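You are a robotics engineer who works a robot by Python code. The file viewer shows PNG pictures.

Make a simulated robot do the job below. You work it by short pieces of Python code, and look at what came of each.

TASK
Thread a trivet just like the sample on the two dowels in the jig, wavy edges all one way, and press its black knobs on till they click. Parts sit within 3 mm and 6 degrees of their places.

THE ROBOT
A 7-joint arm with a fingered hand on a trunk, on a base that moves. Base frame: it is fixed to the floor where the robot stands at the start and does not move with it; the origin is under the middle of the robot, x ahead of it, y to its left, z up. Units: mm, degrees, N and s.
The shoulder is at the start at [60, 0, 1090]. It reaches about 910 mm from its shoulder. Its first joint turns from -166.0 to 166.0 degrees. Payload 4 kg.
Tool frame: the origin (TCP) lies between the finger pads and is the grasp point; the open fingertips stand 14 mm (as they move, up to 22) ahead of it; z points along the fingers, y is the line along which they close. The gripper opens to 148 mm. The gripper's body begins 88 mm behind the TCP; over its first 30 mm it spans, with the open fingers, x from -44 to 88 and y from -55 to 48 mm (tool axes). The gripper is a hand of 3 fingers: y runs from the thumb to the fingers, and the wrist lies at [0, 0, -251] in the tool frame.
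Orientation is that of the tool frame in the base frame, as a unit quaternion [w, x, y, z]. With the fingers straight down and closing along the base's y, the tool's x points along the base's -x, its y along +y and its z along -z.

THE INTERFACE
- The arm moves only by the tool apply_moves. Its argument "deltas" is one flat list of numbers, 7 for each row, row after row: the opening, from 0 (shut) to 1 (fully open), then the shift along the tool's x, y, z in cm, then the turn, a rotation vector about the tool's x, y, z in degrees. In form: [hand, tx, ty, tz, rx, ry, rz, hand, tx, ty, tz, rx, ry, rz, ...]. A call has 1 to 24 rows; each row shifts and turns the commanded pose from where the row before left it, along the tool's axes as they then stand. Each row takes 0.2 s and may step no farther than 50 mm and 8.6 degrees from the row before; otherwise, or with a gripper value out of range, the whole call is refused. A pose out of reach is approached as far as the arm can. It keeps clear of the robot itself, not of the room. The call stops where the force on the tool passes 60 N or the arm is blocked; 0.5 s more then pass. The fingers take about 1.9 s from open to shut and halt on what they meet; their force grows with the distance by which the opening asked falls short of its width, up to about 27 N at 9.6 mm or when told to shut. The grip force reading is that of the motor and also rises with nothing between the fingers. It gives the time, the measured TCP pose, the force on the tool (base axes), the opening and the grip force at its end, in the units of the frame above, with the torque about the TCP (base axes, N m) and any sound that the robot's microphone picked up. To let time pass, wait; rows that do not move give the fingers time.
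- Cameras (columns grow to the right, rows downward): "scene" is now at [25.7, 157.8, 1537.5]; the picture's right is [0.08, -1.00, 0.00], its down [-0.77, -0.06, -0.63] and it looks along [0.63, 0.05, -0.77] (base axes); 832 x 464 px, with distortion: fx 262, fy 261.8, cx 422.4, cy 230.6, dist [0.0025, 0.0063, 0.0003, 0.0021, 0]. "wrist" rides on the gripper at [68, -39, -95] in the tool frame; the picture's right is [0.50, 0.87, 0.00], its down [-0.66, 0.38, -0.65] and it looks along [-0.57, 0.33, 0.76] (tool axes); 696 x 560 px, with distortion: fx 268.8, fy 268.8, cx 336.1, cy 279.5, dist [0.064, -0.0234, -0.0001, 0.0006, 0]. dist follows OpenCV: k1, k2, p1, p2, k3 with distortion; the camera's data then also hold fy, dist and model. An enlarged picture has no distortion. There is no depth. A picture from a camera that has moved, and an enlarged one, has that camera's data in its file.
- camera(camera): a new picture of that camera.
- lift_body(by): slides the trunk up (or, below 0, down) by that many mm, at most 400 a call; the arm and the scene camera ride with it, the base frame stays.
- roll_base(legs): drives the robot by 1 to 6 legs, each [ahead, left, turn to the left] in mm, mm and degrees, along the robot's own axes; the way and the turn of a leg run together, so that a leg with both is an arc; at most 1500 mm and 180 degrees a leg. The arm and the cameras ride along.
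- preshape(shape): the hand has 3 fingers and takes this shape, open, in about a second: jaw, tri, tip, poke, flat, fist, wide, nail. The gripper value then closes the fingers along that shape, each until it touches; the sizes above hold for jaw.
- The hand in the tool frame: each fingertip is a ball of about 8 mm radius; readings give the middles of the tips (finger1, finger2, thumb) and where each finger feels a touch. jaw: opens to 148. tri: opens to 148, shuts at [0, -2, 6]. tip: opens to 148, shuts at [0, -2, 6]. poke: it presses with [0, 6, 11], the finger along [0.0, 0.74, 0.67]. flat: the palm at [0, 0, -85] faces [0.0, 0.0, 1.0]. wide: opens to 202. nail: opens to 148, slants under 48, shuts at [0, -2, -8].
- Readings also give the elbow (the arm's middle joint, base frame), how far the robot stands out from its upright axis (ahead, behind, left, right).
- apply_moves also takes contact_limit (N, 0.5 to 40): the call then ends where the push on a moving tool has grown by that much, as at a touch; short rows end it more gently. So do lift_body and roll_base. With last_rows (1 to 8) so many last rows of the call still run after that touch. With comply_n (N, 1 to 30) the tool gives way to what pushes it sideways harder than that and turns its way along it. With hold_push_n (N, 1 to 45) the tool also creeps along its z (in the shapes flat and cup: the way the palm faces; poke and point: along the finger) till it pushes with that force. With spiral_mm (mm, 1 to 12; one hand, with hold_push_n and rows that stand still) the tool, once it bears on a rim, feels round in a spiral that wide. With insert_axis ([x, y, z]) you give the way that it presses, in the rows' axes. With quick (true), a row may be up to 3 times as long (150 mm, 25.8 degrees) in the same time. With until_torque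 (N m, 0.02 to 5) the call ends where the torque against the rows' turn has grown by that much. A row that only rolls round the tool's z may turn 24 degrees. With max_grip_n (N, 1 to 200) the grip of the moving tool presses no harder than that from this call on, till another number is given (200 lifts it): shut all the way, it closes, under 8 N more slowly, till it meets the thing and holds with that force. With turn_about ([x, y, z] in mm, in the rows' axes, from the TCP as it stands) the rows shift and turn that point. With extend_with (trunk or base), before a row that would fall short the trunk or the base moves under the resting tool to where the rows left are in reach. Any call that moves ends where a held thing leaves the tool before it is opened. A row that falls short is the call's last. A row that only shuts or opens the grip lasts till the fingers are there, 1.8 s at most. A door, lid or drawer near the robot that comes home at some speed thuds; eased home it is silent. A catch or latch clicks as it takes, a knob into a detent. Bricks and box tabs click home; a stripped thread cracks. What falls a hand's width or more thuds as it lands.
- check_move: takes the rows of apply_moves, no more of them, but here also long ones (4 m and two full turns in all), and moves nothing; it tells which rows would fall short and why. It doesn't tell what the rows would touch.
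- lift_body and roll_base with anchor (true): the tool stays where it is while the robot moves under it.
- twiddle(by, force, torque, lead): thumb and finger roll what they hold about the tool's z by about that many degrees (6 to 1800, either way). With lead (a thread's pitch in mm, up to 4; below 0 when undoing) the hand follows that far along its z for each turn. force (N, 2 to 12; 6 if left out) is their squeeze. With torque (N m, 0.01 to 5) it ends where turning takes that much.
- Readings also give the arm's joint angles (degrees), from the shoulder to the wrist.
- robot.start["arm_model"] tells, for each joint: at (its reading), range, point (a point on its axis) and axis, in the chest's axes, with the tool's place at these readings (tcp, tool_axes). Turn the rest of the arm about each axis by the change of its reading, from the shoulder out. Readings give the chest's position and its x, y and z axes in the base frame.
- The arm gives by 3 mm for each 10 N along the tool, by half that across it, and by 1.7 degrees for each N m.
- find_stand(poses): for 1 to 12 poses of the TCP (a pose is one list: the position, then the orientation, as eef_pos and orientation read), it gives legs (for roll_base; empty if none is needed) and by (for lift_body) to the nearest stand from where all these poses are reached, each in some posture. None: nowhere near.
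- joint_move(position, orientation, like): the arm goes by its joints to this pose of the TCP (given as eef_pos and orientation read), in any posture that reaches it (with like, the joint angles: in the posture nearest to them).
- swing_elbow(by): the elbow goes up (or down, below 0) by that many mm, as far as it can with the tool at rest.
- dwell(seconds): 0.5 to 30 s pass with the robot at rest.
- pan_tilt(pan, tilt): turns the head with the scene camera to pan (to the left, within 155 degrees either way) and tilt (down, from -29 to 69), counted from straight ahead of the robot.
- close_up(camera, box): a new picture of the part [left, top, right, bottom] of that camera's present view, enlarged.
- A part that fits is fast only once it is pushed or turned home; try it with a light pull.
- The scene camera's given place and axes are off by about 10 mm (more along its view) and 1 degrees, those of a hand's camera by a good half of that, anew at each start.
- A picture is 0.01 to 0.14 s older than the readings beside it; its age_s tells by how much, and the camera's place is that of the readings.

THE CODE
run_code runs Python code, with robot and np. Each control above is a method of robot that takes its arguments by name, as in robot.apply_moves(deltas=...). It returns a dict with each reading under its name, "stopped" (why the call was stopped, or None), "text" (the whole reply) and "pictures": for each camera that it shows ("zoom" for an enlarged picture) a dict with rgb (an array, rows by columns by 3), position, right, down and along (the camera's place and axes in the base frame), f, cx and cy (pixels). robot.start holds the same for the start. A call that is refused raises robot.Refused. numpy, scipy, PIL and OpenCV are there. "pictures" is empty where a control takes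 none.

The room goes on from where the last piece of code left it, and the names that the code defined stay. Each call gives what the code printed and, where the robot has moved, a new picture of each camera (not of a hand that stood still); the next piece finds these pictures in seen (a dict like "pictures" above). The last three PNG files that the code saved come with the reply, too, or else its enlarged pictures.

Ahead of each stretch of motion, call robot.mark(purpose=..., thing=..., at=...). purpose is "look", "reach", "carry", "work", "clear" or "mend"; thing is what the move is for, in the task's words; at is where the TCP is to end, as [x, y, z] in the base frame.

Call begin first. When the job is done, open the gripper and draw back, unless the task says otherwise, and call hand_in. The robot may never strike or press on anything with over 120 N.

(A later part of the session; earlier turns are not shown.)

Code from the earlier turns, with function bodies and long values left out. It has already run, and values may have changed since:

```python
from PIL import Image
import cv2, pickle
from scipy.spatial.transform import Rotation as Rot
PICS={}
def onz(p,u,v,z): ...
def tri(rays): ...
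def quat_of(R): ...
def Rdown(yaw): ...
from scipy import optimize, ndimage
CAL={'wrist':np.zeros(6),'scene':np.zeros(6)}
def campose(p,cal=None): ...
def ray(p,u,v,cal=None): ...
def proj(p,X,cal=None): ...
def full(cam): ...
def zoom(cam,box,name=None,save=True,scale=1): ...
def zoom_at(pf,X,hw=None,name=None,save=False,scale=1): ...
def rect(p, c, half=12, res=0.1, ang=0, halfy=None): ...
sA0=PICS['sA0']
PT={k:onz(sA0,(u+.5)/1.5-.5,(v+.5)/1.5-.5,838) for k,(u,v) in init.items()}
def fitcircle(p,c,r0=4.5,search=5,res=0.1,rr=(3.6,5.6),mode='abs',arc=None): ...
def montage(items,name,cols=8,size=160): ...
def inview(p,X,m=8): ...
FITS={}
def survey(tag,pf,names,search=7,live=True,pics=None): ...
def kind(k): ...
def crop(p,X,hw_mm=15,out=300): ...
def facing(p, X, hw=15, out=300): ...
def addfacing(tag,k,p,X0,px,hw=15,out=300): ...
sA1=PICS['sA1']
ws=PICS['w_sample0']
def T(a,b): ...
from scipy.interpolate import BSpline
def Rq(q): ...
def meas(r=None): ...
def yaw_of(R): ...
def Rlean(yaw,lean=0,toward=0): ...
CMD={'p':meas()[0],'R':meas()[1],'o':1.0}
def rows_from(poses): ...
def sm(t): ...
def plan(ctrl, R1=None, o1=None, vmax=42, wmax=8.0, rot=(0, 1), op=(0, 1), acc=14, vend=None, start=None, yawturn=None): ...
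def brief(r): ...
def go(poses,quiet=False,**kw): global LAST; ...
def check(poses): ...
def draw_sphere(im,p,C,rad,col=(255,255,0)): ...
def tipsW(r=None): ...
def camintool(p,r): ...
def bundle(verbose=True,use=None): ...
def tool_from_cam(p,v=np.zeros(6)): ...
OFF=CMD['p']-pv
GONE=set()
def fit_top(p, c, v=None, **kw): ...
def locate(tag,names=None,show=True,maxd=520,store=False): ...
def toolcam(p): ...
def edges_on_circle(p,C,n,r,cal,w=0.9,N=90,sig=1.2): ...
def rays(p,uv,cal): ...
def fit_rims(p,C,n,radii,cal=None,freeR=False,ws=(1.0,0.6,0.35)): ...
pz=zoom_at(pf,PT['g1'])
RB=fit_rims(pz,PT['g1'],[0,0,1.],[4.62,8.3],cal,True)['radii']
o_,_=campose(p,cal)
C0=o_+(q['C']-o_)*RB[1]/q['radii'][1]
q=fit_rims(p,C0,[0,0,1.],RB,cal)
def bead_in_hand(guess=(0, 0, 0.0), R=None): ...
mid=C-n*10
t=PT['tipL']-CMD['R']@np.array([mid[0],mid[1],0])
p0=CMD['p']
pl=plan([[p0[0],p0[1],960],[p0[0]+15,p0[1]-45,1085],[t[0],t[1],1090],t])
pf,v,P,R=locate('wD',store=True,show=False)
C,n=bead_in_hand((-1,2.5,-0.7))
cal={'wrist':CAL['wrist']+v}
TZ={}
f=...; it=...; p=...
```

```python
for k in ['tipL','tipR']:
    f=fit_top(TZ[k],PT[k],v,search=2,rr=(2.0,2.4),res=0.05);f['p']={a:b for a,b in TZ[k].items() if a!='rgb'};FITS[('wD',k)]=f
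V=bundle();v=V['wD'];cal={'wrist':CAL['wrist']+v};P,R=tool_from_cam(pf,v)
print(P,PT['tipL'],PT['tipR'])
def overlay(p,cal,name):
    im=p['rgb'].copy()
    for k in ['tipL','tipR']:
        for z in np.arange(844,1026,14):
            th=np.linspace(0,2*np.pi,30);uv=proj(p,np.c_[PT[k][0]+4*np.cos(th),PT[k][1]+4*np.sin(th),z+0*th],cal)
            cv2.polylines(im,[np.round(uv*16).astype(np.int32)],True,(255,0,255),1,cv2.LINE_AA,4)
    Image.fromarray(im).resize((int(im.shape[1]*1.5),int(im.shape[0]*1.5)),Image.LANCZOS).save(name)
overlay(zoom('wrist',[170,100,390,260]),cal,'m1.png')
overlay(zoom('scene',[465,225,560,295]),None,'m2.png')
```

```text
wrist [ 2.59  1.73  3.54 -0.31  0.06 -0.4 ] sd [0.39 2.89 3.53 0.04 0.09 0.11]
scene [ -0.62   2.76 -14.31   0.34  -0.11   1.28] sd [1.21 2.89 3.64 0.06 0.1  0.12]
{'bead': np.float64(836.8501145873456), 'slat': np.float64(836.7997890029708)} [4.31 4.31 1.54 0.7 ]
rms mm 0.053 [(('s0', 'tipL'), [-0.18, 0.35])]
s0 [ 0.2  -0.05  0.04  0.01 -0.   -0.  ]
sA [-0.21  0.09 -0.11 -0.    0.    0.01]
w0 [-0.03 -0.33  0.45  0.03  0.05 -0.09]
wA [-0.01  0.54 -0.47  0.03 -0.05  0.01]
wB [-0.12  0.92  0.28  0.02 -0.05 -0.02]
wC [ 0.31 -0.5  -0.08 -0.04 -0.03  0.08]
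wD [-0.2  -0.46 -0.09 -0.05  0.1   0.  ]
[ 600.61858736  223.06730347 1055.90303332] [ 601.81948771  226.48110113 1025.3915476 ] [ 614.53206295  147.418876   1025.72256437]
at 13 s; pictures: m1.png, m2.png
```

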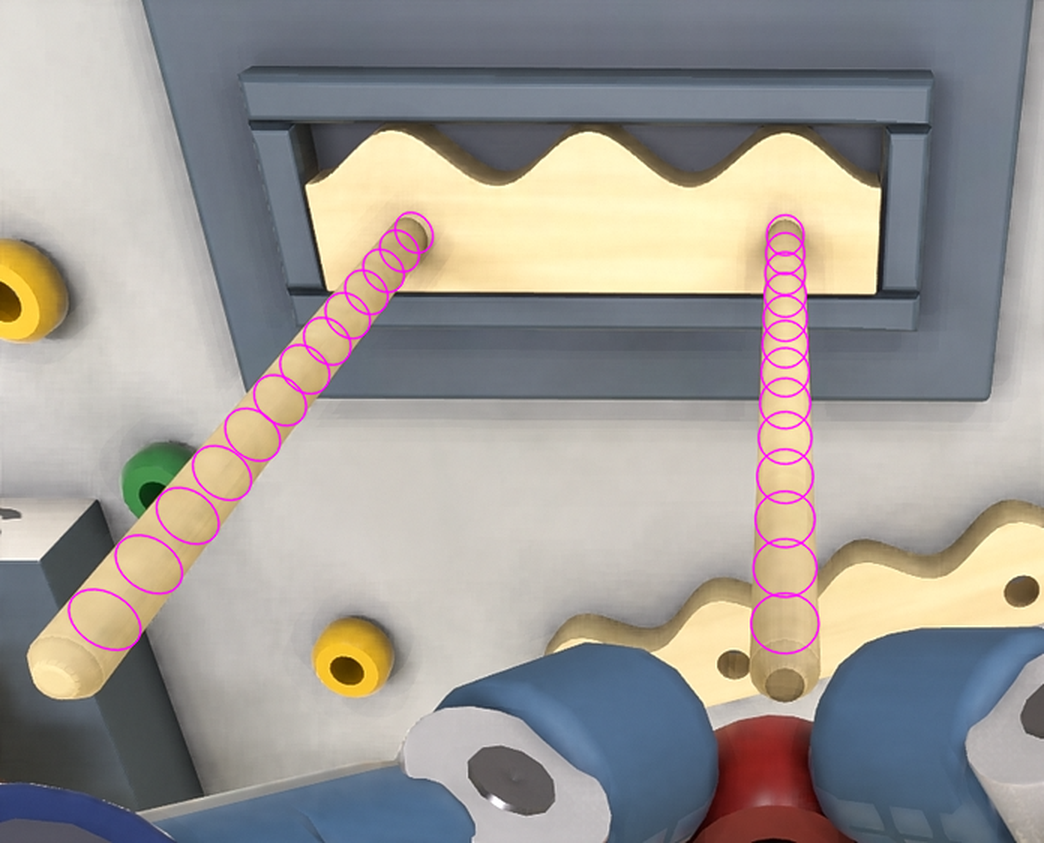

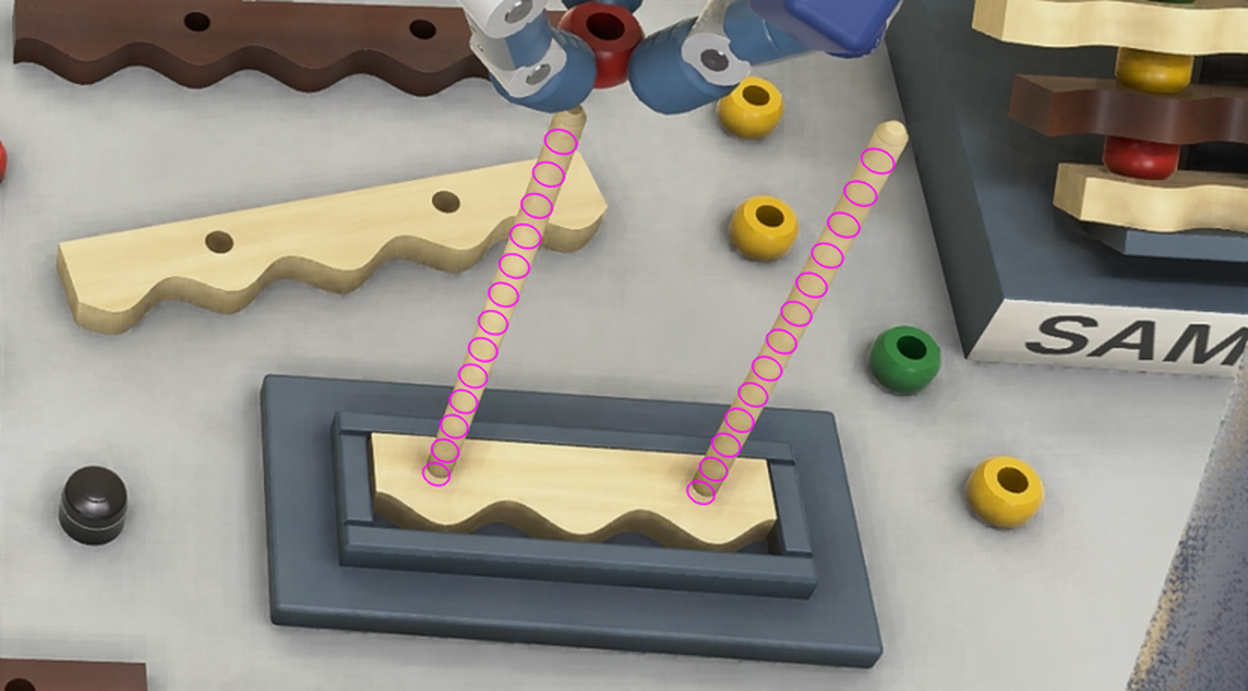

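```python
C,n=bead_in_hand((-2,3.5,-0.3))
W=P+R@(C-n*9)
corr=(PT['tipL']-W)*[1,1,0];print('corr',corr.round(2),'bead bottom above tip',(P+R@(C-n*14))[2]-PT['tipL'][2])
t=CMD['p']+corr
poses=[(np.array([t[0],t[1],z]),CMD['R'],0.0) for z in np.arange(CMD['p'][2]-5,1016,-5)]
r=go(poses,contact_limit=3)
zoom('wrist',[260,200,400,320],'g');
```

```text
bead top in tool [-1.64  3.52 -0.52] tilt [-0.9  0.5  0. ] med 0.023
corr [-1.35  0.7  -0.  ] bead bottom above tip 17.023965670537564
t 15.6 stop: None pos [ 597.   226.3 1017.6] yaw 69.3 err [-1.4  0.5  0.6] [0.04 0.23 0.27] F [-0.4, -0.3, 0.3] gap 13.8 gf 6.6
   tips [[13.2, 7.7, 5.6], [-15.1, 8.3, 6.3], [-0.8, -13.1, 6.3]] j [-19.0, 9.3, -24.6, 115.1, 4.8, 56.6, -66.4] elbow [309.7, 208.3, 1417.3] chest z 1089.7
   > touch: [[7.2, 5.9, 6.1], [-10.6, 6.2, 5.5], [-1.1, -7.4, 6.5]]
   > joints allow a turn about the tool's z of: [290.0, -110.0]
at 16 s; pictures: scene, wrist, inhand.png, g.png
```

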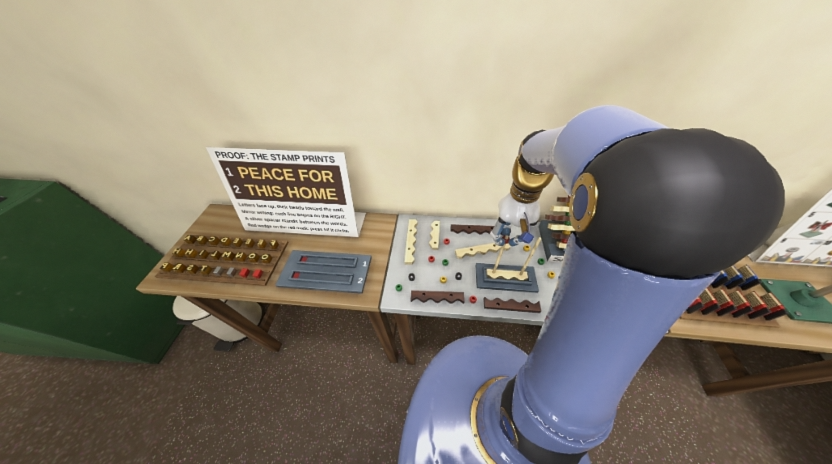

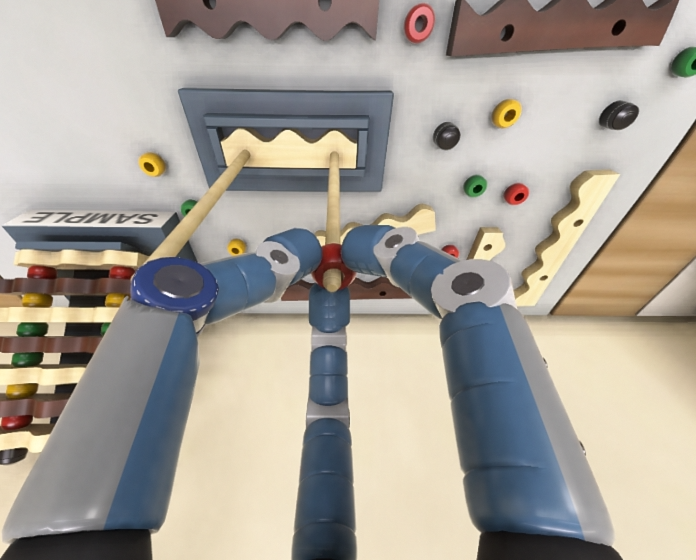

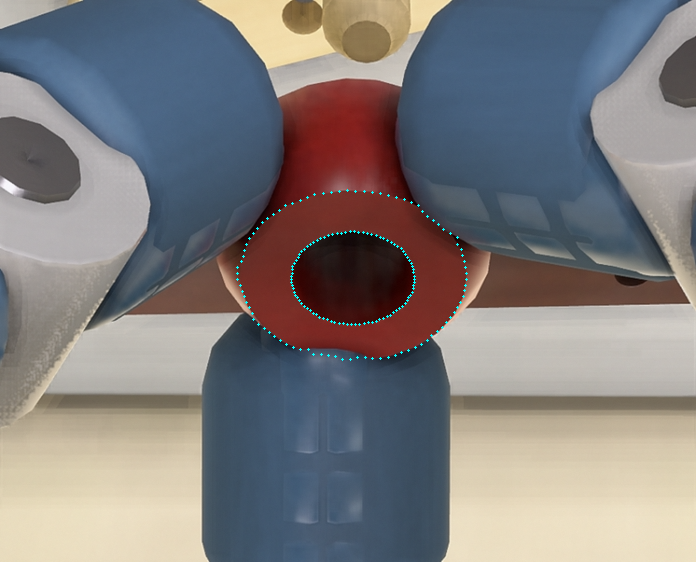

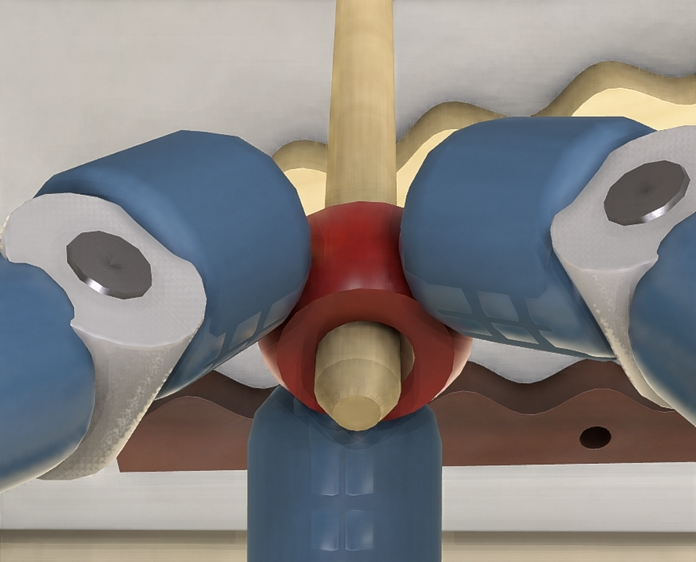

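```python
pf,v,P,R=locate('wE',store=True,show=False)
p=zoom_at(pf,PT['tipL']);f=fit_top(p,PT['tipL'],v,search=2,rr=(2.0,2.4),res=0.05);print(f['P'],f['r'],PT['tipL'])
print('bead axis at',P+R@(C-n*7))
```

```text
wE n 12 res {'r1': 0.06, 'r3': 0.01, 'g2': 0.05, 'y1': 0.04, 'y2': 0.02, 'y4': 0.03, 'dFLa': 0.01, 'dFLb': 0.05, 'dFara': 0.01, 'lLefta': 0.02, 'lLeftb': 0.05, 'lShortb': 0.04} v [ 0.32  0.11 -0.97  0.04  0.05 -0.06]
   vision tcp [ 598.96  224.84 1017.76] yaw 69.14 tilt [-0.31  0.11] cmd-vis [-0.58  0.93 -0.76] read-vis [-1.96  1.46 -0.16]
[ 602.32588453  226.84101038 1025.3915476 ] 2.2338001658665596 [ 601.81948771  226.48110113 1025.3915476 ]
bead axis at [ 601.57605439  227.54663732 1011.27540091]
at 16 s; pictures: 201_zoom.png, 202_zoom.png, 203_zoom.png
```

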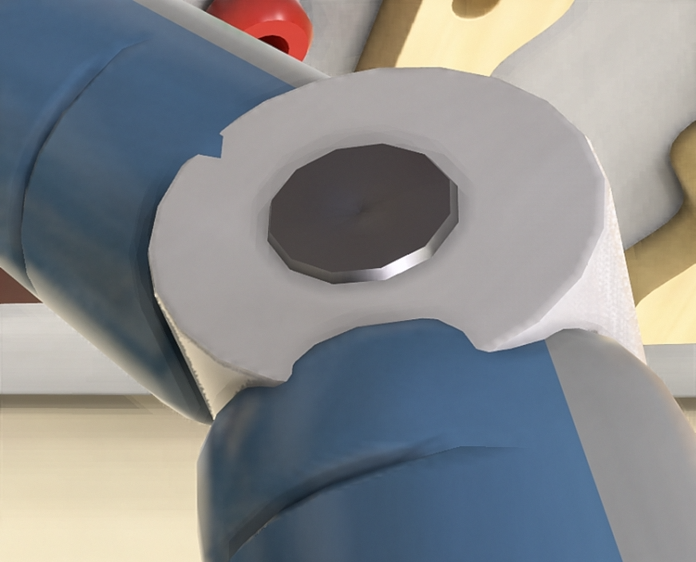

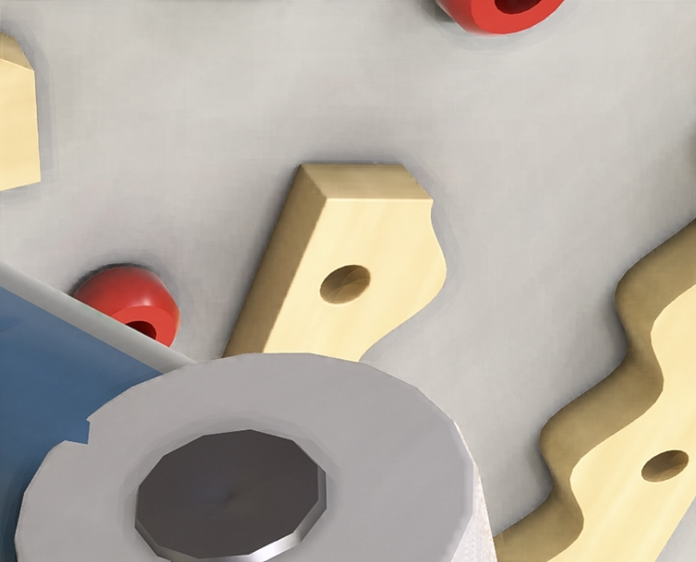

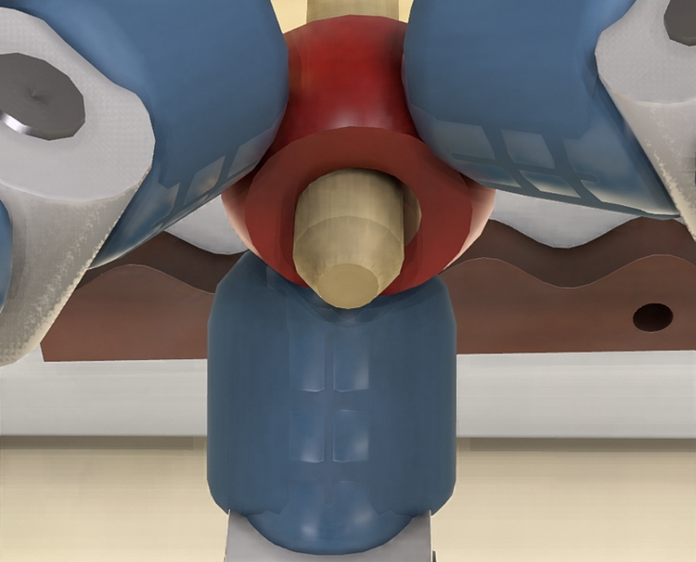

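```python
t=CMD['p']+[0.3,-0.7,0]
robot.mark(purpose='carry',thing='red bead',at=[t[0],t[1],953])
r=go(plan([[t[0],t[1],953]],vmax=13,acc=5))
robot.mark(purpose='clear',thing='red bead',at=[t[0],t[1],953])
r=go([(CMD['p'],CMD['R'],0.2)])
# finger pivots from earlier pictures
tc=toolcam(PICS['wC2'])
def onplane(u,v,ang,off):
    o,d=ray(tc,u,v);a=np.radians(ang);er=np.array([np.cos(a),np.sin(a),0]);en=np.array([np.sin(a),-np.cos(a),0])
    X=o+d*(off-o@en)/(d@en);return round(X@er,1),round(X[2],1)
for nm,pts in [('shut',[(398,238),(472,283),(530,535)]),('r26',[(425,229),(504,277),(545,525)]),('open',[(563,181),(596,272),(570,525)])]:
    print(nm,[onplane(u,v,30,o) for (u,v),o in zip(pts,(9,11,0))])
zoom('scene',[465,200,560,295],'g',scale=1.3);
```

```text
t 17.5 stop: None pos [597.1 224.3 954. ] yaw 69.3 err [-1.6 -0.8  1. ] [0.04 0.23 0.27] F [0.0, -0.2, -0.8] gap 13.9 gf 6.0
   tips [[12.0, 8.0, 5.6], [-14.6, 9.0, 5.8], [0.2, -11.9, 5.3]] j [-20.2, 16.1, -26.8, 120.4, 10.2, 45.8, -71.4] elbow [340.5, 226.4, 1403.4] chest z 1089.8
   > touch: [[7.6, 5.2, 5.8], [-11.7, 5.8, 6.1], [-2.1, -7.0, 5.6]]
   > joints allow a turn about the tool's z of: [290.0, -110.0]
t 18.8 stop: None pos [597.1 224.3 954.2] yaw 69.3 err [-1.6 -0.8  1.2] [0.04 0.23 0.27] F [0.3, 0.3, 0.0] gap 29.3 gf 0.0
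   tips [[19.5, 11.7, 6.1], [-20.1, 11.3, 6.2], [-0.7, -22.5, 5.8]] j [-20.2, 16.0, -26.9, 120.4, 10.2, 45.8, -71.3] elbow [340.5, 226.4, 1403.4] chest z 1089.8
   > mean force: [-0.23, 0.13, -0.18]
   > joints allow a turn about the tool's z of: [290.0, -110.0]
shut [(np.float64(33.5), np.float64(-12.0)), (np.float64(46.7), np.float64(-44.3)), (np.float64(37.6), np.float64(-85.2))]
r26 [(np.float64(42.5), np.float64(-13.7)), (np.float64(52.8), np.float64(-45.7)), (np.float64(40.1), np.float64(-84.3))]
open [(np.float64(77.7), np.float64(-19.2)), (np.float64(65.7), np.float64(-51.7)), (np.float64(43.3), np.float64(-84.4))]
at 19 s; pictures: scene, wrist, g.png
```

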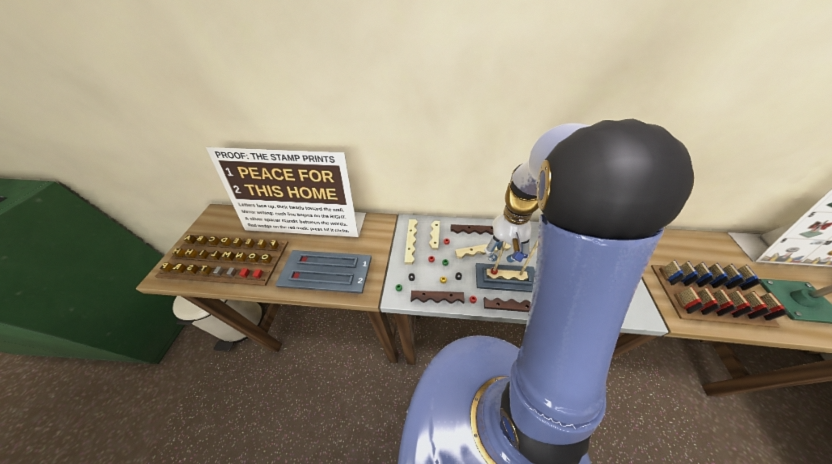

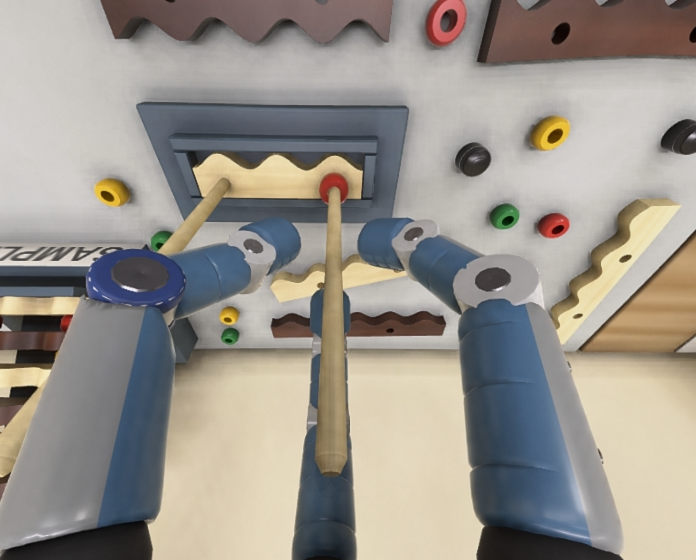

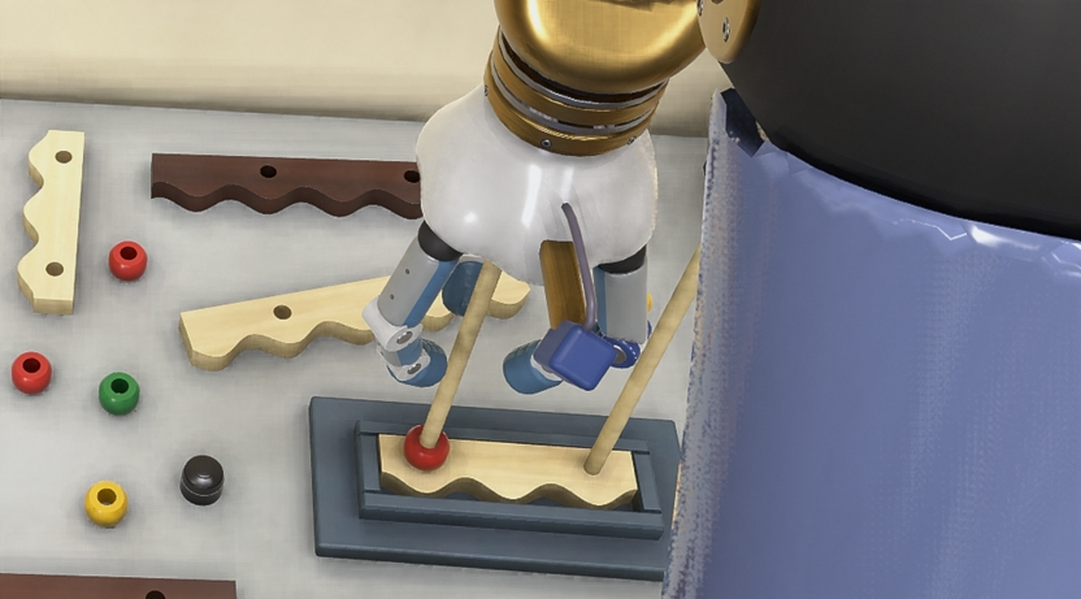

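```python
from scipy.spatial import cKDTree
LEN={'dFL':155,'dFR':155,'dFar':210,'lMid':185,'lLeft':185,'lShort':120}
WAVY={'dFL':191.7,'dFR':9,'dFar':190.8,'lMid':205.6,'lLeft':281.4,'lShort':98.8}
def slatframe(s):
    a,b=PT[s+'a'],PT[s+'b'];c=(a+b)/2;e=(b-a)/np.linalg.norm(b-a);w=np.array([-e[1],e[0],0])
    if w@[np.cos(np.radians(WAVY[s])),np.sin(np.radians(WAVY[s])),0]<0:w=-w
    return c,np.cross(w,[0,0,1.]),w
def slatpts(L,step=2):
    xs=np.arange(-L/2,L/2+.01,step/1.0);out=[]
    for x in xs:
        top=15+5*np.cos(2*np.pi*x/40)
        for y in np.linspace(-11,top,9):
            for z in (0,-7,-14):out.append((x,y,z))
    return np.array(out)
def T2(a,b): return tri([ray(sA1,a[0]/1.5,a[1]/1.5),ray(ws,b[0]/1.5,b[1]/1.5)])[0]
cs={0:T2((552,469),(697,303)),2:T2((492,343),(739,470)),3:T2((471,279),(750,556)),4:T2((511,216),(690,628)),6:T2((604,92),(538,769))}
SL=[120,155,185,210,185,155,120]
def sampleframe(x):
    yaw,lean=np.radians(x[3:5]);f=np.array([np.cos(yaw),np.sin(yaw),0]);l=np.array([-f[1],f[0],0]);up=np.array([0,0,1.])
    return x[:3],l,-np.cos(lean)*f+np.sin(lean)*up,np.sin(lean)*f+np.cos(lean)*up
def res(x):
    o,l,w,d=sampleframe(x);return np.concatenate([o+l*SL[i]/2+w*(15+5*np.cos(np.pi*SL[i]/40))+d*28*i-c for i,c in cs.items()])
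o=optimize.least_squares(res,[745,-15,885,9,41.]);print(o.x.round(1),np.abs(o.fun).max().round(1))
so,sl,sw,sd=sampleframe(o.x)
SAMPLE=[so+slatpts(L)@np.array([sl,sw,sd])+sd*28*i for i,L in enumerate(SL)]
th=np.linspace(0,2*np.pi,20,endpoint=False)
for sx in(-40,40):SAMPLE.append(np.array([so+sl*(sx+10*np.cos(a))+sw*10*np.sin(a)+sd*h for a in th for h in np.arange(0,187,4)]))
bA,bB,bC=T2((499,556),(785,208)),T2((862,578),(312,82)),onz(sA1,436/1.5,312/1.5,862)
print(bA,bB,bC,T2((476,596),(809,155)))
el=(bB-bA)*[1,1,0];eb=np.array([-el[1],el[0],0]);eb*=155/np.linalg.norm(eb)
BOX=np.array([[*(bA+el*s+eb*t_)[:2],z] for s in np.linspace(0,1,70) for t_ in np.linspace(0,1,70) for z in np.arange(862,820,-4) if z==862 or s==0 or t_==0])
JC=[onz(sA0,u/1.5,v_/1.5,833) for u,v_ in [(661,349),(1005,371),(1034,519),(666,494)]]
JIG=np.array([JC[0]+(JC[1]-JC[0])*s+(JC[3]-JC[0])*t_ for s in np.linspace(0,1,80) for t_ in np.linspace(0,1,40)])
STACK=[120]
def jigframe():
    c=(PT['tipL']+PT['tipR'])/2;e=(PT['tipL']-PT['tipR'])*[1,1,0];e/=np.linalg.norm(e);return c,e,np.array([-e[1],e[0],0])
UW=np.array([.9863,.165,0]);WALL=872.
def obstacles(skip=(),dowels=True):
    O={'sample':np.vstack(SAMPLE),'box':BOX,'jig':JIG}
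    for s in LEN:
        if s+'a' in GONE or s in skip:continue
        c,e,w=slatframe(s);O[s]=c+slatpts(LEN[s])@np.array([e,w,[0,0,1]])
    for k in PT:
        if k[0] in 'rgyk' and k not in GONE and k not in skip:
            O[k]=np.array([PT[k]+[r_*np.cos(a),r_*np.sin(a),z] for a in th for r_,z in ((8.5,0),(10,-4),(10,-8),(4,0))])
    c,e,w=jigframe()
    if dowels:O['dowel']=np.array([[PT[k][0]+4*np.cos(a),PT[k][1]+4*np.sin(a),z] for k in('tipL','tipR') for a in th[::2] for z in np.arange(1025.5,846,-3)])
    O['stack']=np.vstack([[c[0],c[1],847+28*i]+slatpts(L)@np.array([e,w,[0,0,1]]) for i,L in enumerate(STACK)])
    names=[k for k in O for _ in range(len(O[k]))];X=np.vstack(list(O.values()))
    return X,np.array(names),cKDTree(X)
def handspheres(op):
    r=8+74*op;S=[]
    for nm,a in (('f1',30),('f2',150),('th',270)):
        er=np.array([np.cos(np.radians(a)),np.sin(np.radians(a)),0]);ez=np.array([0,0,1.])
        ch=[(r,6,8.5),(np.interp(r,[8,26,82],[28,43,78]),-13,11),(np.interp(r,[8,26,82],[43,53,66]),-46,13),(41,-85,13)]
        for A,B in zip(ch[:-1],ch[1:]):
            for s in np.linspace(0,1,5):
                q=np.array(A)*(1-s)+np.array(B)*s;S.append((nm,*(er*q[0]+ez*q[1]),q[2]))
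    S+=[('cam',72,-41.5,-100,19),('cam',55,-32,-106,12)]
    S+=[('wrist',0,0,z,rr_) for z,rr_ in((-150,38),(-175,38),(-200,42),(-225,45),(-251,48))]
    return [s[0] for s in S],np.array([s[1:] for s in S],float)
def clearance(P,R,op,OB,held=None):
    X,names,tree=OB;nm,S=handspheres(op);W=P+S[:,:3]@R.T
    d,i=tree.query(W);d=d-S[:,3];out={}
    for n_,dd,ii in zip(nm,d,i):
        k=('fing' if n_ in('f1','f2','th') else n_)+'-'+names[ii];out[k]=min(out.get(k,1e9),dd)
    idx=tree.query_ball_point(P+R@[0,0,-110],115)
    if idx:
        L=(X[idx]-P)@R;q=np.abs(L-[0,0,-110.5])-[44,48,25.5];dd=np.linalg.norm(np.maximum(q,0),axis=1)+np.minimum(q.max(1),0);out['palm-'+names[idx[dd.argmin()]]]=dd.min()
    cor=P+np.array([[x,y,z] for x in(-44,44) for y in(-48,48) for z in(-85,-136)])@R.T
    out['wall']=min((WALL-W@UW-S[:,3]).min(),(WALL-cor@UW).min())
    if held is not None:
        H=P+held@R.T;d,i=tree.query(H);out['held-'+names[i[d.argmin()]]]=d.min()
    return out
def worst(c,n=3): return [(k,round(float(c[k]),1)) for k in sorted(c,key=c.get)[:n]]
im=PICS['sB_sample']['rgb'].copy();X=np.vstack(SAMPLE[:7]+[BOX])
for u,v_ in proj(PICS['sB_sample'],X[::7]):cv2.circle(im,(int(u),int(v_)),0,(255,0,255),-1)
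im2=sA1['rgb'].copy()
for u,v_ in proj(sA1,X[::7]):cv2.circle(im2,(int(u),int(v_)),0,(255,0,255),-1)
Image.fromarray(np.vstack([im,im2])).save('m1.png')
for k in ['r1','r3','r4','y1','y2','g1','g2','g3','k1','k2']:
    OB=obstacles([k]);print(k,[(yaw,worst(clearance(np.array([*PT[k][:2],838.]),Rdown(yaw),0.21,OB),1)[0]) for yaw in range(-60,131,15)])
```

```text
[743.4 -11.6 883.8   7.9  41. ] 3.4
[695.51106324  60.34297496 863.03913313] [723.91599472 -96.26859335 860.39963045] [843.27214494  82.25554701 862.        ] [694.69896666  59.69112443 831.84886988]
r1 [(-60, ('fing-dFL', -7.9)), (-45, ('fing-dFL', -4.5)), (-30, ('fing-dFR', -4.8)), (-15, ('fing-dFR', -4.8)), (0, ('fing-dFL', -4.2)), (15, ('fing-dFL', -7.6)), (30, ('fing-dFL', -7.6)), (45, ('fing-dFL', -7.5)), (60, ('fing-dFL', -7.9)), (75, ('fing-dFL', -4.5)), (90, ('fing-dFR', -4.8)), (105, ('fing-dFR', -4.8)), (120, ('fing-dFL', -4.2))]
r3 [(-60, ('fing-lShort', 1.1)), (-45, ('fing-g2', -0.3)), (-30, ('fing-g2', -2.3)), (-15, ('fing-g2', 0.9)), (0, ('fing-g2', 8.0)), (15, ('fing-lShort', 15.1)), (30, ('fing-lShort', 7.2)), (45, ('fing-lShort', 2.9)), (60, ('fing-lShort', 1.1)), (75, ('fing-g2', -0.3)), (90, ('fing-g2', -2.3)), (105, ('fing-g2', 0.9)), (120, ('fing-g2', 8.0))]
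r4 [(-60, ('fing-lShort', -7.2)), (-45, ('fing-lShort', -4.6)), (-30, ('fing-lShort', -0.7)), (-15, ('fing-lShort', 0.4)), (0, ('fing-lShort', -4.2)), (15, ('fing-lShort', -6.6)), (30, ('fing-lShort', -8.6)), (45, ('fing-lShort', -8.1)), (60, ('fing-lShort', -7.2)), (75, ('fing-lShort', -4.6)), (90, ('fing-lShort', -0.7)), (105, ('fing-lShort', 0.4)), (120, ('fing-lShort', -4.2))]
y1 [(-60, ('fing-dFL', 9.4)), (-45, ('fing-g2', 10.5)), (-30, ('fing-dFL', 7.1)), (-15, ('fing-k2', -0.1)), (0, ('fing-k2', -2.7)), (15, ('fing-dFL', 0.5)), (30, ('fing-dFL', 1.5)), (45, ('fing-dFL', 4.4)), (60, ('fing-dFL', 9.4)), (75, ('fing-g2', 10.5)), (90, ('fing-dFL', 7.1)), (105, ('fing-k2', -0.1)), (120, ('fing-k2', -2.7))]
y2 [(-60, ('fing-box', -5.3)), (-45, ('fing-box', -4.1)), (-30, ('fing-g3', 1.4)), (-15, ('cam-dowel', -4.4)), (0, ('cam-dowel', 1.8)), (15, ('fing-jig', 10.6)), (30, ('fing-box', 3.1)), (45, ('fing-box', -2.7)), (60, ('fing-box', -5.3)), (75, ('fing-box', -4.1)), (90, ('fing-g3', 1.4)), (105, ('fing-g3', 2.8)), (120, ('fing-g3', 8.8))]
g1 [(-60, ('fing-dFL', 5.1)), (-45, ('fing-dFL', 1.4)), (-30, ('fing-dFL', 0.2)), (-15, ('fing-dFL', 5.4)), (0, ('fing-k1', 8.7)), (15, ('fing-k1', 1.3)), (30, ('fing-k1', -1.2)), (45, ('fing-k1', 2.6)), (60, ('fing-dFL', 5.1)), (75, ('fing-dFL', 1.4)), (90, ('fing-dFL', 0.2)), (105, ('fing-dFL', 5.4)), (120, ('fing-k1', 8.7))]
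g2 [(-60, ('fing-k2', 7.6)), (-45, ('fing-k2', 13.5)), (-30, ('fing-lShort', 11.7)), (-15, ('fing-lMid', 12.0)), (0, ('fing-lMid', 5.2)), (15, ('fing-r3', -0.3)), (30, ('fing-r3', -2.3)), (45, ('fing-r3', 0.9)), (60, ('fing-k2', 7.6)), (75, ('fing-k2', 13.5)), (90, ('fing-lShort', 11.7)), (105, ('fing-lMid', 12.0)), (120, ('fing-lMid', 5.2))]
g3 [(-60, ('palm-sample', -3.3)), (-45, ('palm-sample', -4.5)), (-30, ('fing-box', -2.3)), (-15, ('fing-box', -9.0)), (0, ('fing-sample', -11.4)), (15, ('fing-sample', -11.6)), (30, ('fing-sample', -11.5)), (45, ('fing-box', -8.5)), (60, ('fing-box', 2.1)), (75, ('fing-jig', 0.4)), (90, ('fing-box', -2.3)), (105, ('fing-box', -9.0)), (120, ('fing-sample', -11.4))]
k1 [(-60, ('fing-lLeft', 9.4)), (-45, ('fing-g1', 3.7)), (-30, ('fing-g1', 1.6)), (-15, ('fing-g1', 4.9)), (0, ('fing-dFL', 8.9)), (15, ('fing-dFL', 5.1)), (30, ('fing-dFL', 6.3)), (45, ('fing-dFL', 9.3)), (60, ('fing-lLeft', 9.4)), (75, ('fing-g1', 3.7)), (90, ('fing-g1', 1.6)), (105, ('fing-g1', 4.9)), (120, ('fing-dFL', 8.9))]
k2 [(-60, ('fing-y1', 0.2)), (-45, ('fing-y1', 2.8)), (-30, ('fing-y1', 9.7)), (-15, ('fing-g2', 9.5)), (0, ('fing-g2', 9.8)), (15, ('fing-dFL', 10.3)), (30, ('fing-y1', 8.7)), (45, ('fing-y1', 2.2)), (60, ('fing-y1', 0.2)), (75, ('fing-y1', 2.8)), (90, ('fing-y1', 9.7)), (105, ('fing-g2', 9.5)), (120, ('fing-g2', 9.8))]
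at 19 s; pictures: m1.png
```

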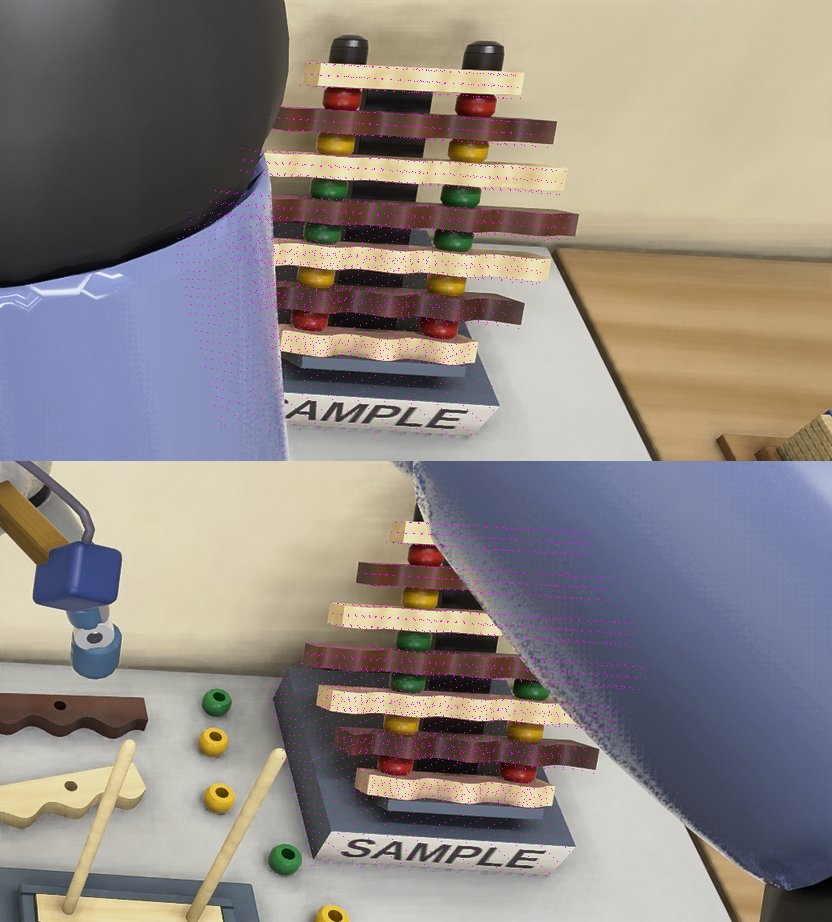

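```python
def frac(ctrl,cond,p0=None,first=True):
    C=np.array([CMD['p'] if p0 is None else p0]+[np.array(c,float) for c in ctrl]);k=min(2,len(C)-1)
    kn=np.concatenate([np.zeros(k),np.linspace(0,1,len(C)-k+1),np.ones(k)]);P=BSpline(kn,C,k)(np.linspace(0,1,600))
    L=np.concatenate([[0],np.cumsum(np.linalg.norm(np.diff(P,axis=0),axis=1))]);i=np.nonzero(cond(P))[0]
    return L[i[0] if first else i[-1]]/L[-1]
def pathcheck(pl,skip=(),held=None,n=5,sub=3):
    OB=obstacles(skip);best={};prev=(CMD['p'],CMD['R'],CMD['o'])
    for i,cur in enumerate(pl):
        rv=Rot.from_matrix(cur[1]@prev[1].T).as_rotvec()
        for s in np.arange(1,sub+1)/sub:
            c=clearance(prev[0]*(1-s)+cur[0]*s-OFF,Rot.from_rotvec(rv*s).as_matrix()@prev[1],max(prev[2]*(1-s)+cur[2]*s,0.1),OB,held)
            for k,d in c.items():
                if d<best.get(k,(1e9,))[0]:best[k]=(round(float(d),1),i)
        prev=cur
    print(len(pl),'rows; clearance',[(k,best[k]) for k in sorted(best,key=lambda k:best[k][0])[:n]])
    return best
def reach_plan(tgt,R1,op,top=1078,mid=None,zrot=905,yawturn=None,app=None,ztop2=None):
    p0=CMD['p'];tgt=np.array(tgt,float);app=np.array([0,0,1.]) if app is None else np.array(app,float)
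    ctrl=[]
    if p0[2]<1005:ctrl.append([p0[0],p0[1],1010])
    ctrl+=[[p0[0],p0[1],top]]+(mid or [])+[tgt+app*((ztop2 or top-10)-tgt[2]),tgt+app*55,tgt]
    a=frac(ctrl,lambda P:P[:,2]>1042);b=frac(ctrl,lambda P:P[:,2]>zrot,first=False)
    return plan(ctrl,R1,op,rot=(a,b),op=(a,a+(b-a)*0.6),vend=7,yawturn=yawturn)
OFF=np.array([-0.3,0.3,-0.3])
tgt=np.array([*PT['r3'][:2],838.5])+OFF
pl=reach_plan(tgt,Rdown(15),0.22)
pathcheck(pl,['r3']);check(pl)
robot.mark(purpose='reach',thing='red bead',at=list(tgt))
r=go(pl)
pf,v,P,R=locate('wF',store=True,show=False)
print('bead in tool',(R.T@(PT['r3']-P)).round(1))
```

```text
16 rows; clearance [('fing-dowel', (7.3, 2)), ('fing-lShort', (15.2, 15)), ('fing-g2', (15.3, 15)), ('fing-lLeft', (15.6, 15)), ('palm-dowel', (15.9, 0))]
16 rows: every row is in reach
fingertips at the last pose, as now bent (base frame): [[622.0, 444.0, 832.0], [632.0, 407.0, 832.0], [593.0, 417.0, 832.0]]
t 22.5 stop: None pos [615.9 422.3 838.7] yaw 15.0 err [ 0.9 -1.3  0.5] [-0.25  0.05 -0.05] F [0.2, 0.1, 0.4] gap 31.4 gf 0.0
   tips [[21.1, 12.5, 5.6], [-21.3, 11.4, 6.1], [-0.3, -24.5, 5.9]] j [-36.5, 40.5, -19.2, 104.8, 20.0, 38.2, 1.4] elbow [402.5, 347.4, 1322.5] chest z 1089.6
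   > joints allow a turn about the tool's z of: [200.0, -240.0]
wF n 13 res {'r3': 0.05, 'r4': 0.02, 'g2': 0.02, 'g4': 0.03, 'y1': 0.21, 'y3': 0.12, 'y4': 0.02, 'dFara': 0.1, 'lMida': 0.02, 'lMidb': 0.05, 'lLefta': 0.05, 'lLeftb': 0.04, 'lShortb': 0.17} v [ 0.93 -0.57  0.09 -0.05  0.05 -0.04]
   vision tcp [615.24 423.26 838.63] yaw 14.99 tilt [-0.17 -0.1 ] cmd-vis [-0.25  0.31 -0.43] read-vis [ 0.66 -0.96  0.07]
bead in tool [-0.   0.1  1.8]
at 22 s; pictures: scene, wrist, 225_zoom.png, 226_zoom.png, 227_zoom.png
```

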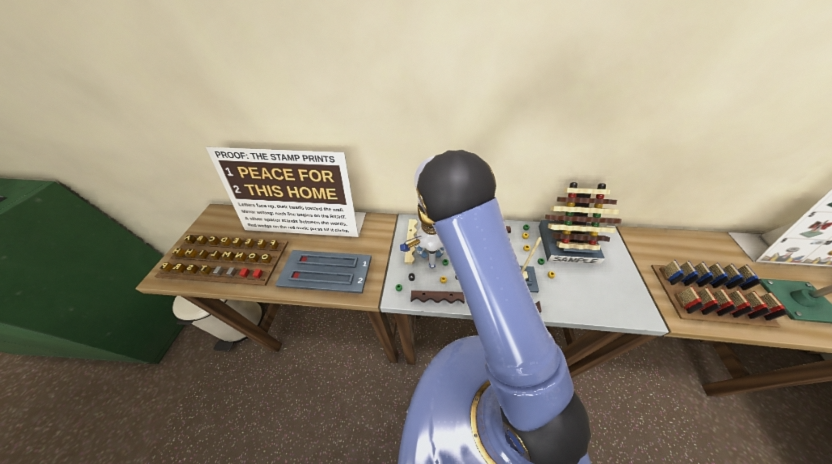

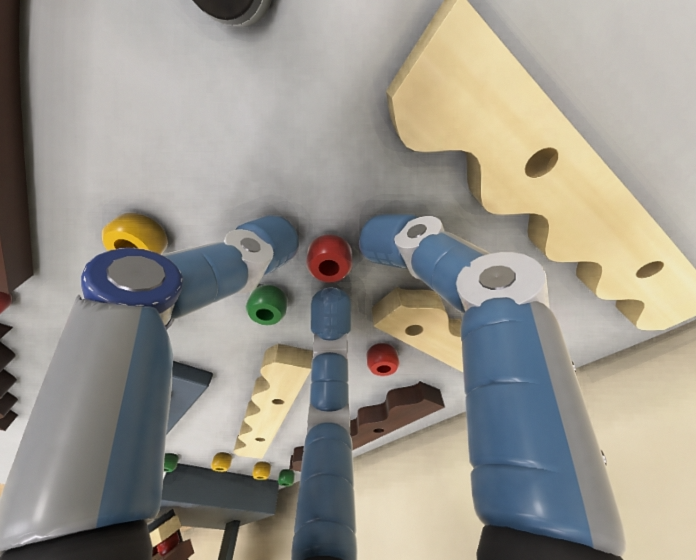

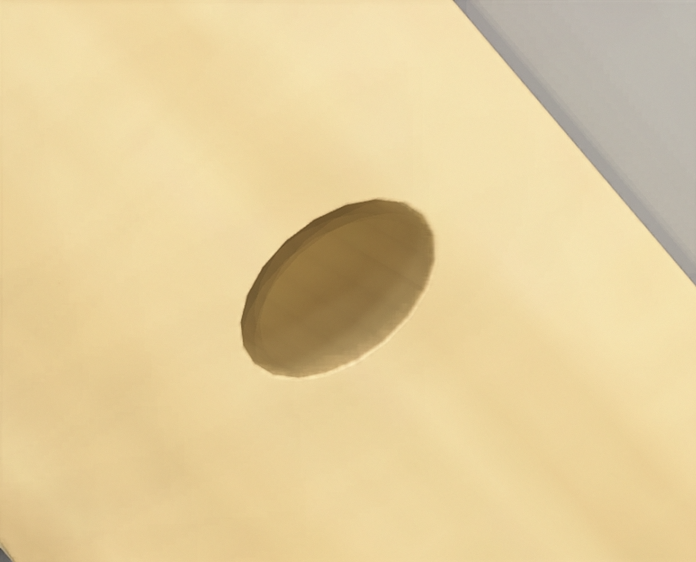

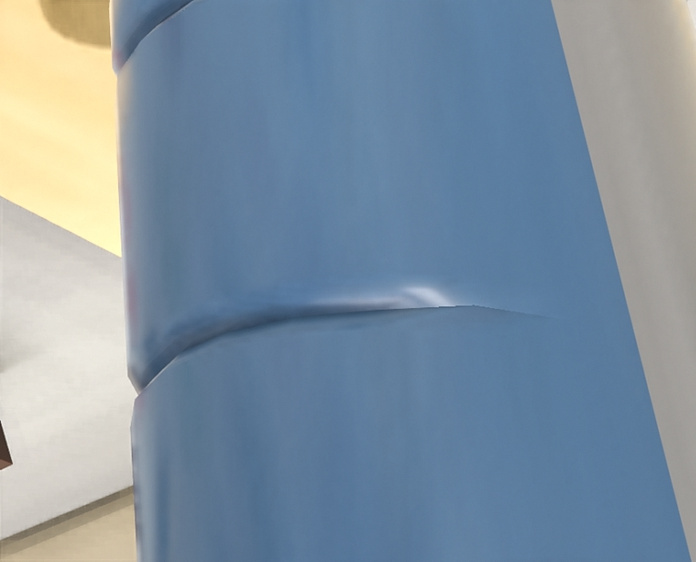

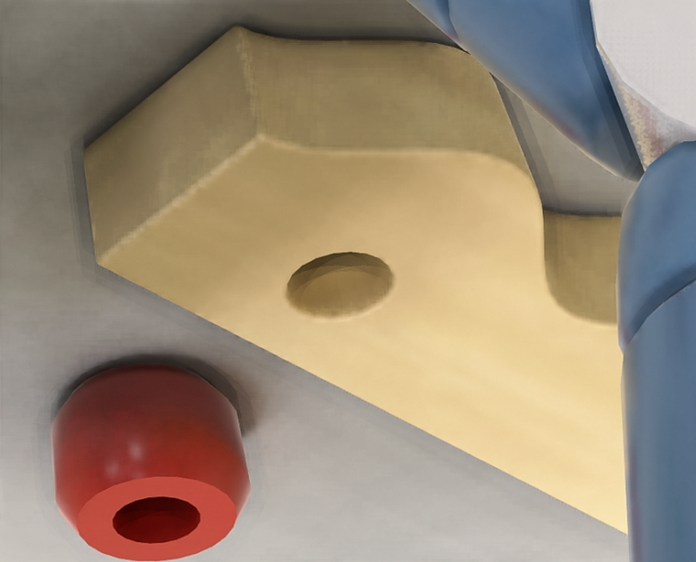

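```python
def grip(thing,n=8):
    robot.mark(purpose='reach',thing=thing,at=list(CMD['p']))
    return go([(CMD['p'],CMD['R'],0.0)],max_grip_n=n)
def carry_plan(tgt,R1,top=1088,mid=None,yawturn=None,zrot=900,app=None,vmax=42):
    p0=CMD['p'];tgt=np.array(tgt,float);app=np.array([0,0,1.]) if app is None else np.array(app,float)
    ctrl=[p0+app*70]+(mid or [p0+app*(top-p0[2])])+[[tgt[0],tgt[1],top+4],tgt]
    a=frac(ctrl,lambda P:P[:,2]>zrot)
    return plan(ctrl,R1,None,rot=(a,0.95),vend=6,acc=10,yawturn=yawturn,vmax=vmax)
BEADPTS=np.array([[10*np.cos(a),10*np.sin(a),z] for a in th for z in(1,15)])
r=grip('red bead');GONE.add('r3')
C,n=bead_in_hand((0,0,1))
R1=Rdown(69);t=PT['tipR']-R1@((C-n*9)*[1,1,0])+OFF;t[2]=1056
pl=carry_plan(t,R1,mid=[[CMD['p'][0],CMD['p'][1]-20,1088]]);pathcheck(pl,held=BEADPTS)
robot.mark(purpose='carry',thing='red bead',at=[t[0],t[1],953])
r=go(pl)
def align_bead(tag,tip,guess):
    pf,v,P,R=locate(tag,store=False,show=False)
    C,n=bead_in_hand(guess,R)
    p=zoom_at(pf,PT[tip]);f=fit_top(p,PT[tip],v,search=2.5,rr=(2.0,2.4),res=0.05)
    print('tip seen',f['P'].round(2),'r %.2f n %d'%(f['r'],f['n']),'map',PT[tip].round(2))
    W=P+R@(C-n*9);corr=(f['P']-W)*[1,1,0]
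    print('corr',corr.round(2),'gap above tip %.1f'%((P+R@(C-n*14))[2]-PT[tip][2]))
    a=np.array(Image.open('inhand.png'));b=cv2.resize(f['vis'],(a.shape[0],a.shape[0]));Image.fromarray(np.hstack([a,b])).save('inhand.png')
    return corr,P,R,C,n
corr,P,R,C,n=align_bead('wG','tipR',C)
```

```text
t 23.8 stop: None pos [616.  422.3 838.8] yaw 15.0 err [ 1.  -1.3  0.6] [-0.25  0.05 -0.05] F [0.9, -0.2, 0.4] gap 16.6 gf 7.9
   tips [[13.0, 7.2, 6.2], [-12.3, 8.7, 5.6], [1.1, -16.4, 4.6]] j [-36.5, 40.5, -19.2, 104.8, 20.0, 38.2, 1.4] elbow [402.5, 347.4, 1322.5] chest z 1089.6
   > mean force: [-0.19, 0.03, 0.28]
   > touch: [[7.4, 5.2, 6.1], [-8.4, 5.0, 6.0], [-0.9, -10.3, 5.0]]
   > joints allow a turn about the tool's z of: [200.0, -240.0]
bead top in tool [-0.83 -0.41  0.67] tilt [-1.2 -0.1  0. ] med 0.029
17 rows; clearance [('held-dowel', (16.7, 16)), ('fing-g2', (17.3, 0)), ('fing-lShort', (18.6, 0)), ('fing-dowel', (18.6, 16)), ('fing-lLeft', (23.2, 0))]
t 27.5 stop: None pos [ 615.3  146.9 1056.6] yaw 69.0 err [ 1.5 -1.4  0.6] [-0.09  0.13  0.02] F [-0.6, 0.6, 0.8] gap 15.9 gf 8.3
   tips [[13.0, 7.2, 6.2], [-13.9, 7.1, 5.5], [1.1, -16.4, 4.6]] j [-11.9, 9.3, -30.0, 108.1, 5.0, 64.0, -78.2] elbow [310.9, 193.0, 1416.8] chest z 1089.9
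   > touch: [[7.5, 5.1, 6.4], [-9.5, 4.8, 6.4], [-1.5, -9.7, 6.0]]
   > joints allow a turn about the tool's z of: [300.0, -90.0]
wG n 13 res {'r1': 0.04, 'r4': 0.06, 'g2': 0.03, 'g3': 0.05, 'g4': 0.03, 'y1': 0.06, 'y2': 0.02, 'dFLa': 0.04, 'dFLb': 0.07, 'lMida': 0.06, 'lLeftb': 0.01, 'lShorta': 0.13, 'lShortb': 0.02} v [-0.75 -0.09  0.62  0.   -0.01 -0.1 ]
   vision tcp [ 616.16  146.27 1056.38] yaw 69.00 tilt [-0.24 -0.1 ] cmd-vis [-2.39  2.05 -0.38] read-vis [-0.86  0.63  0.22]
bead top in tool [-1.4  -0.2   1.06] tilt [-0.9  0.3  0. ] med 0.024
tip seen [ 614.22  147.86 1025.72] r 2.19 n 70 map [ 614.53  147.42 1025.72]
corr [-3.02  2.27 -0.  ] gap above tip 15.6
at 28 s; pictures: scene, wrist, inhand.png
```

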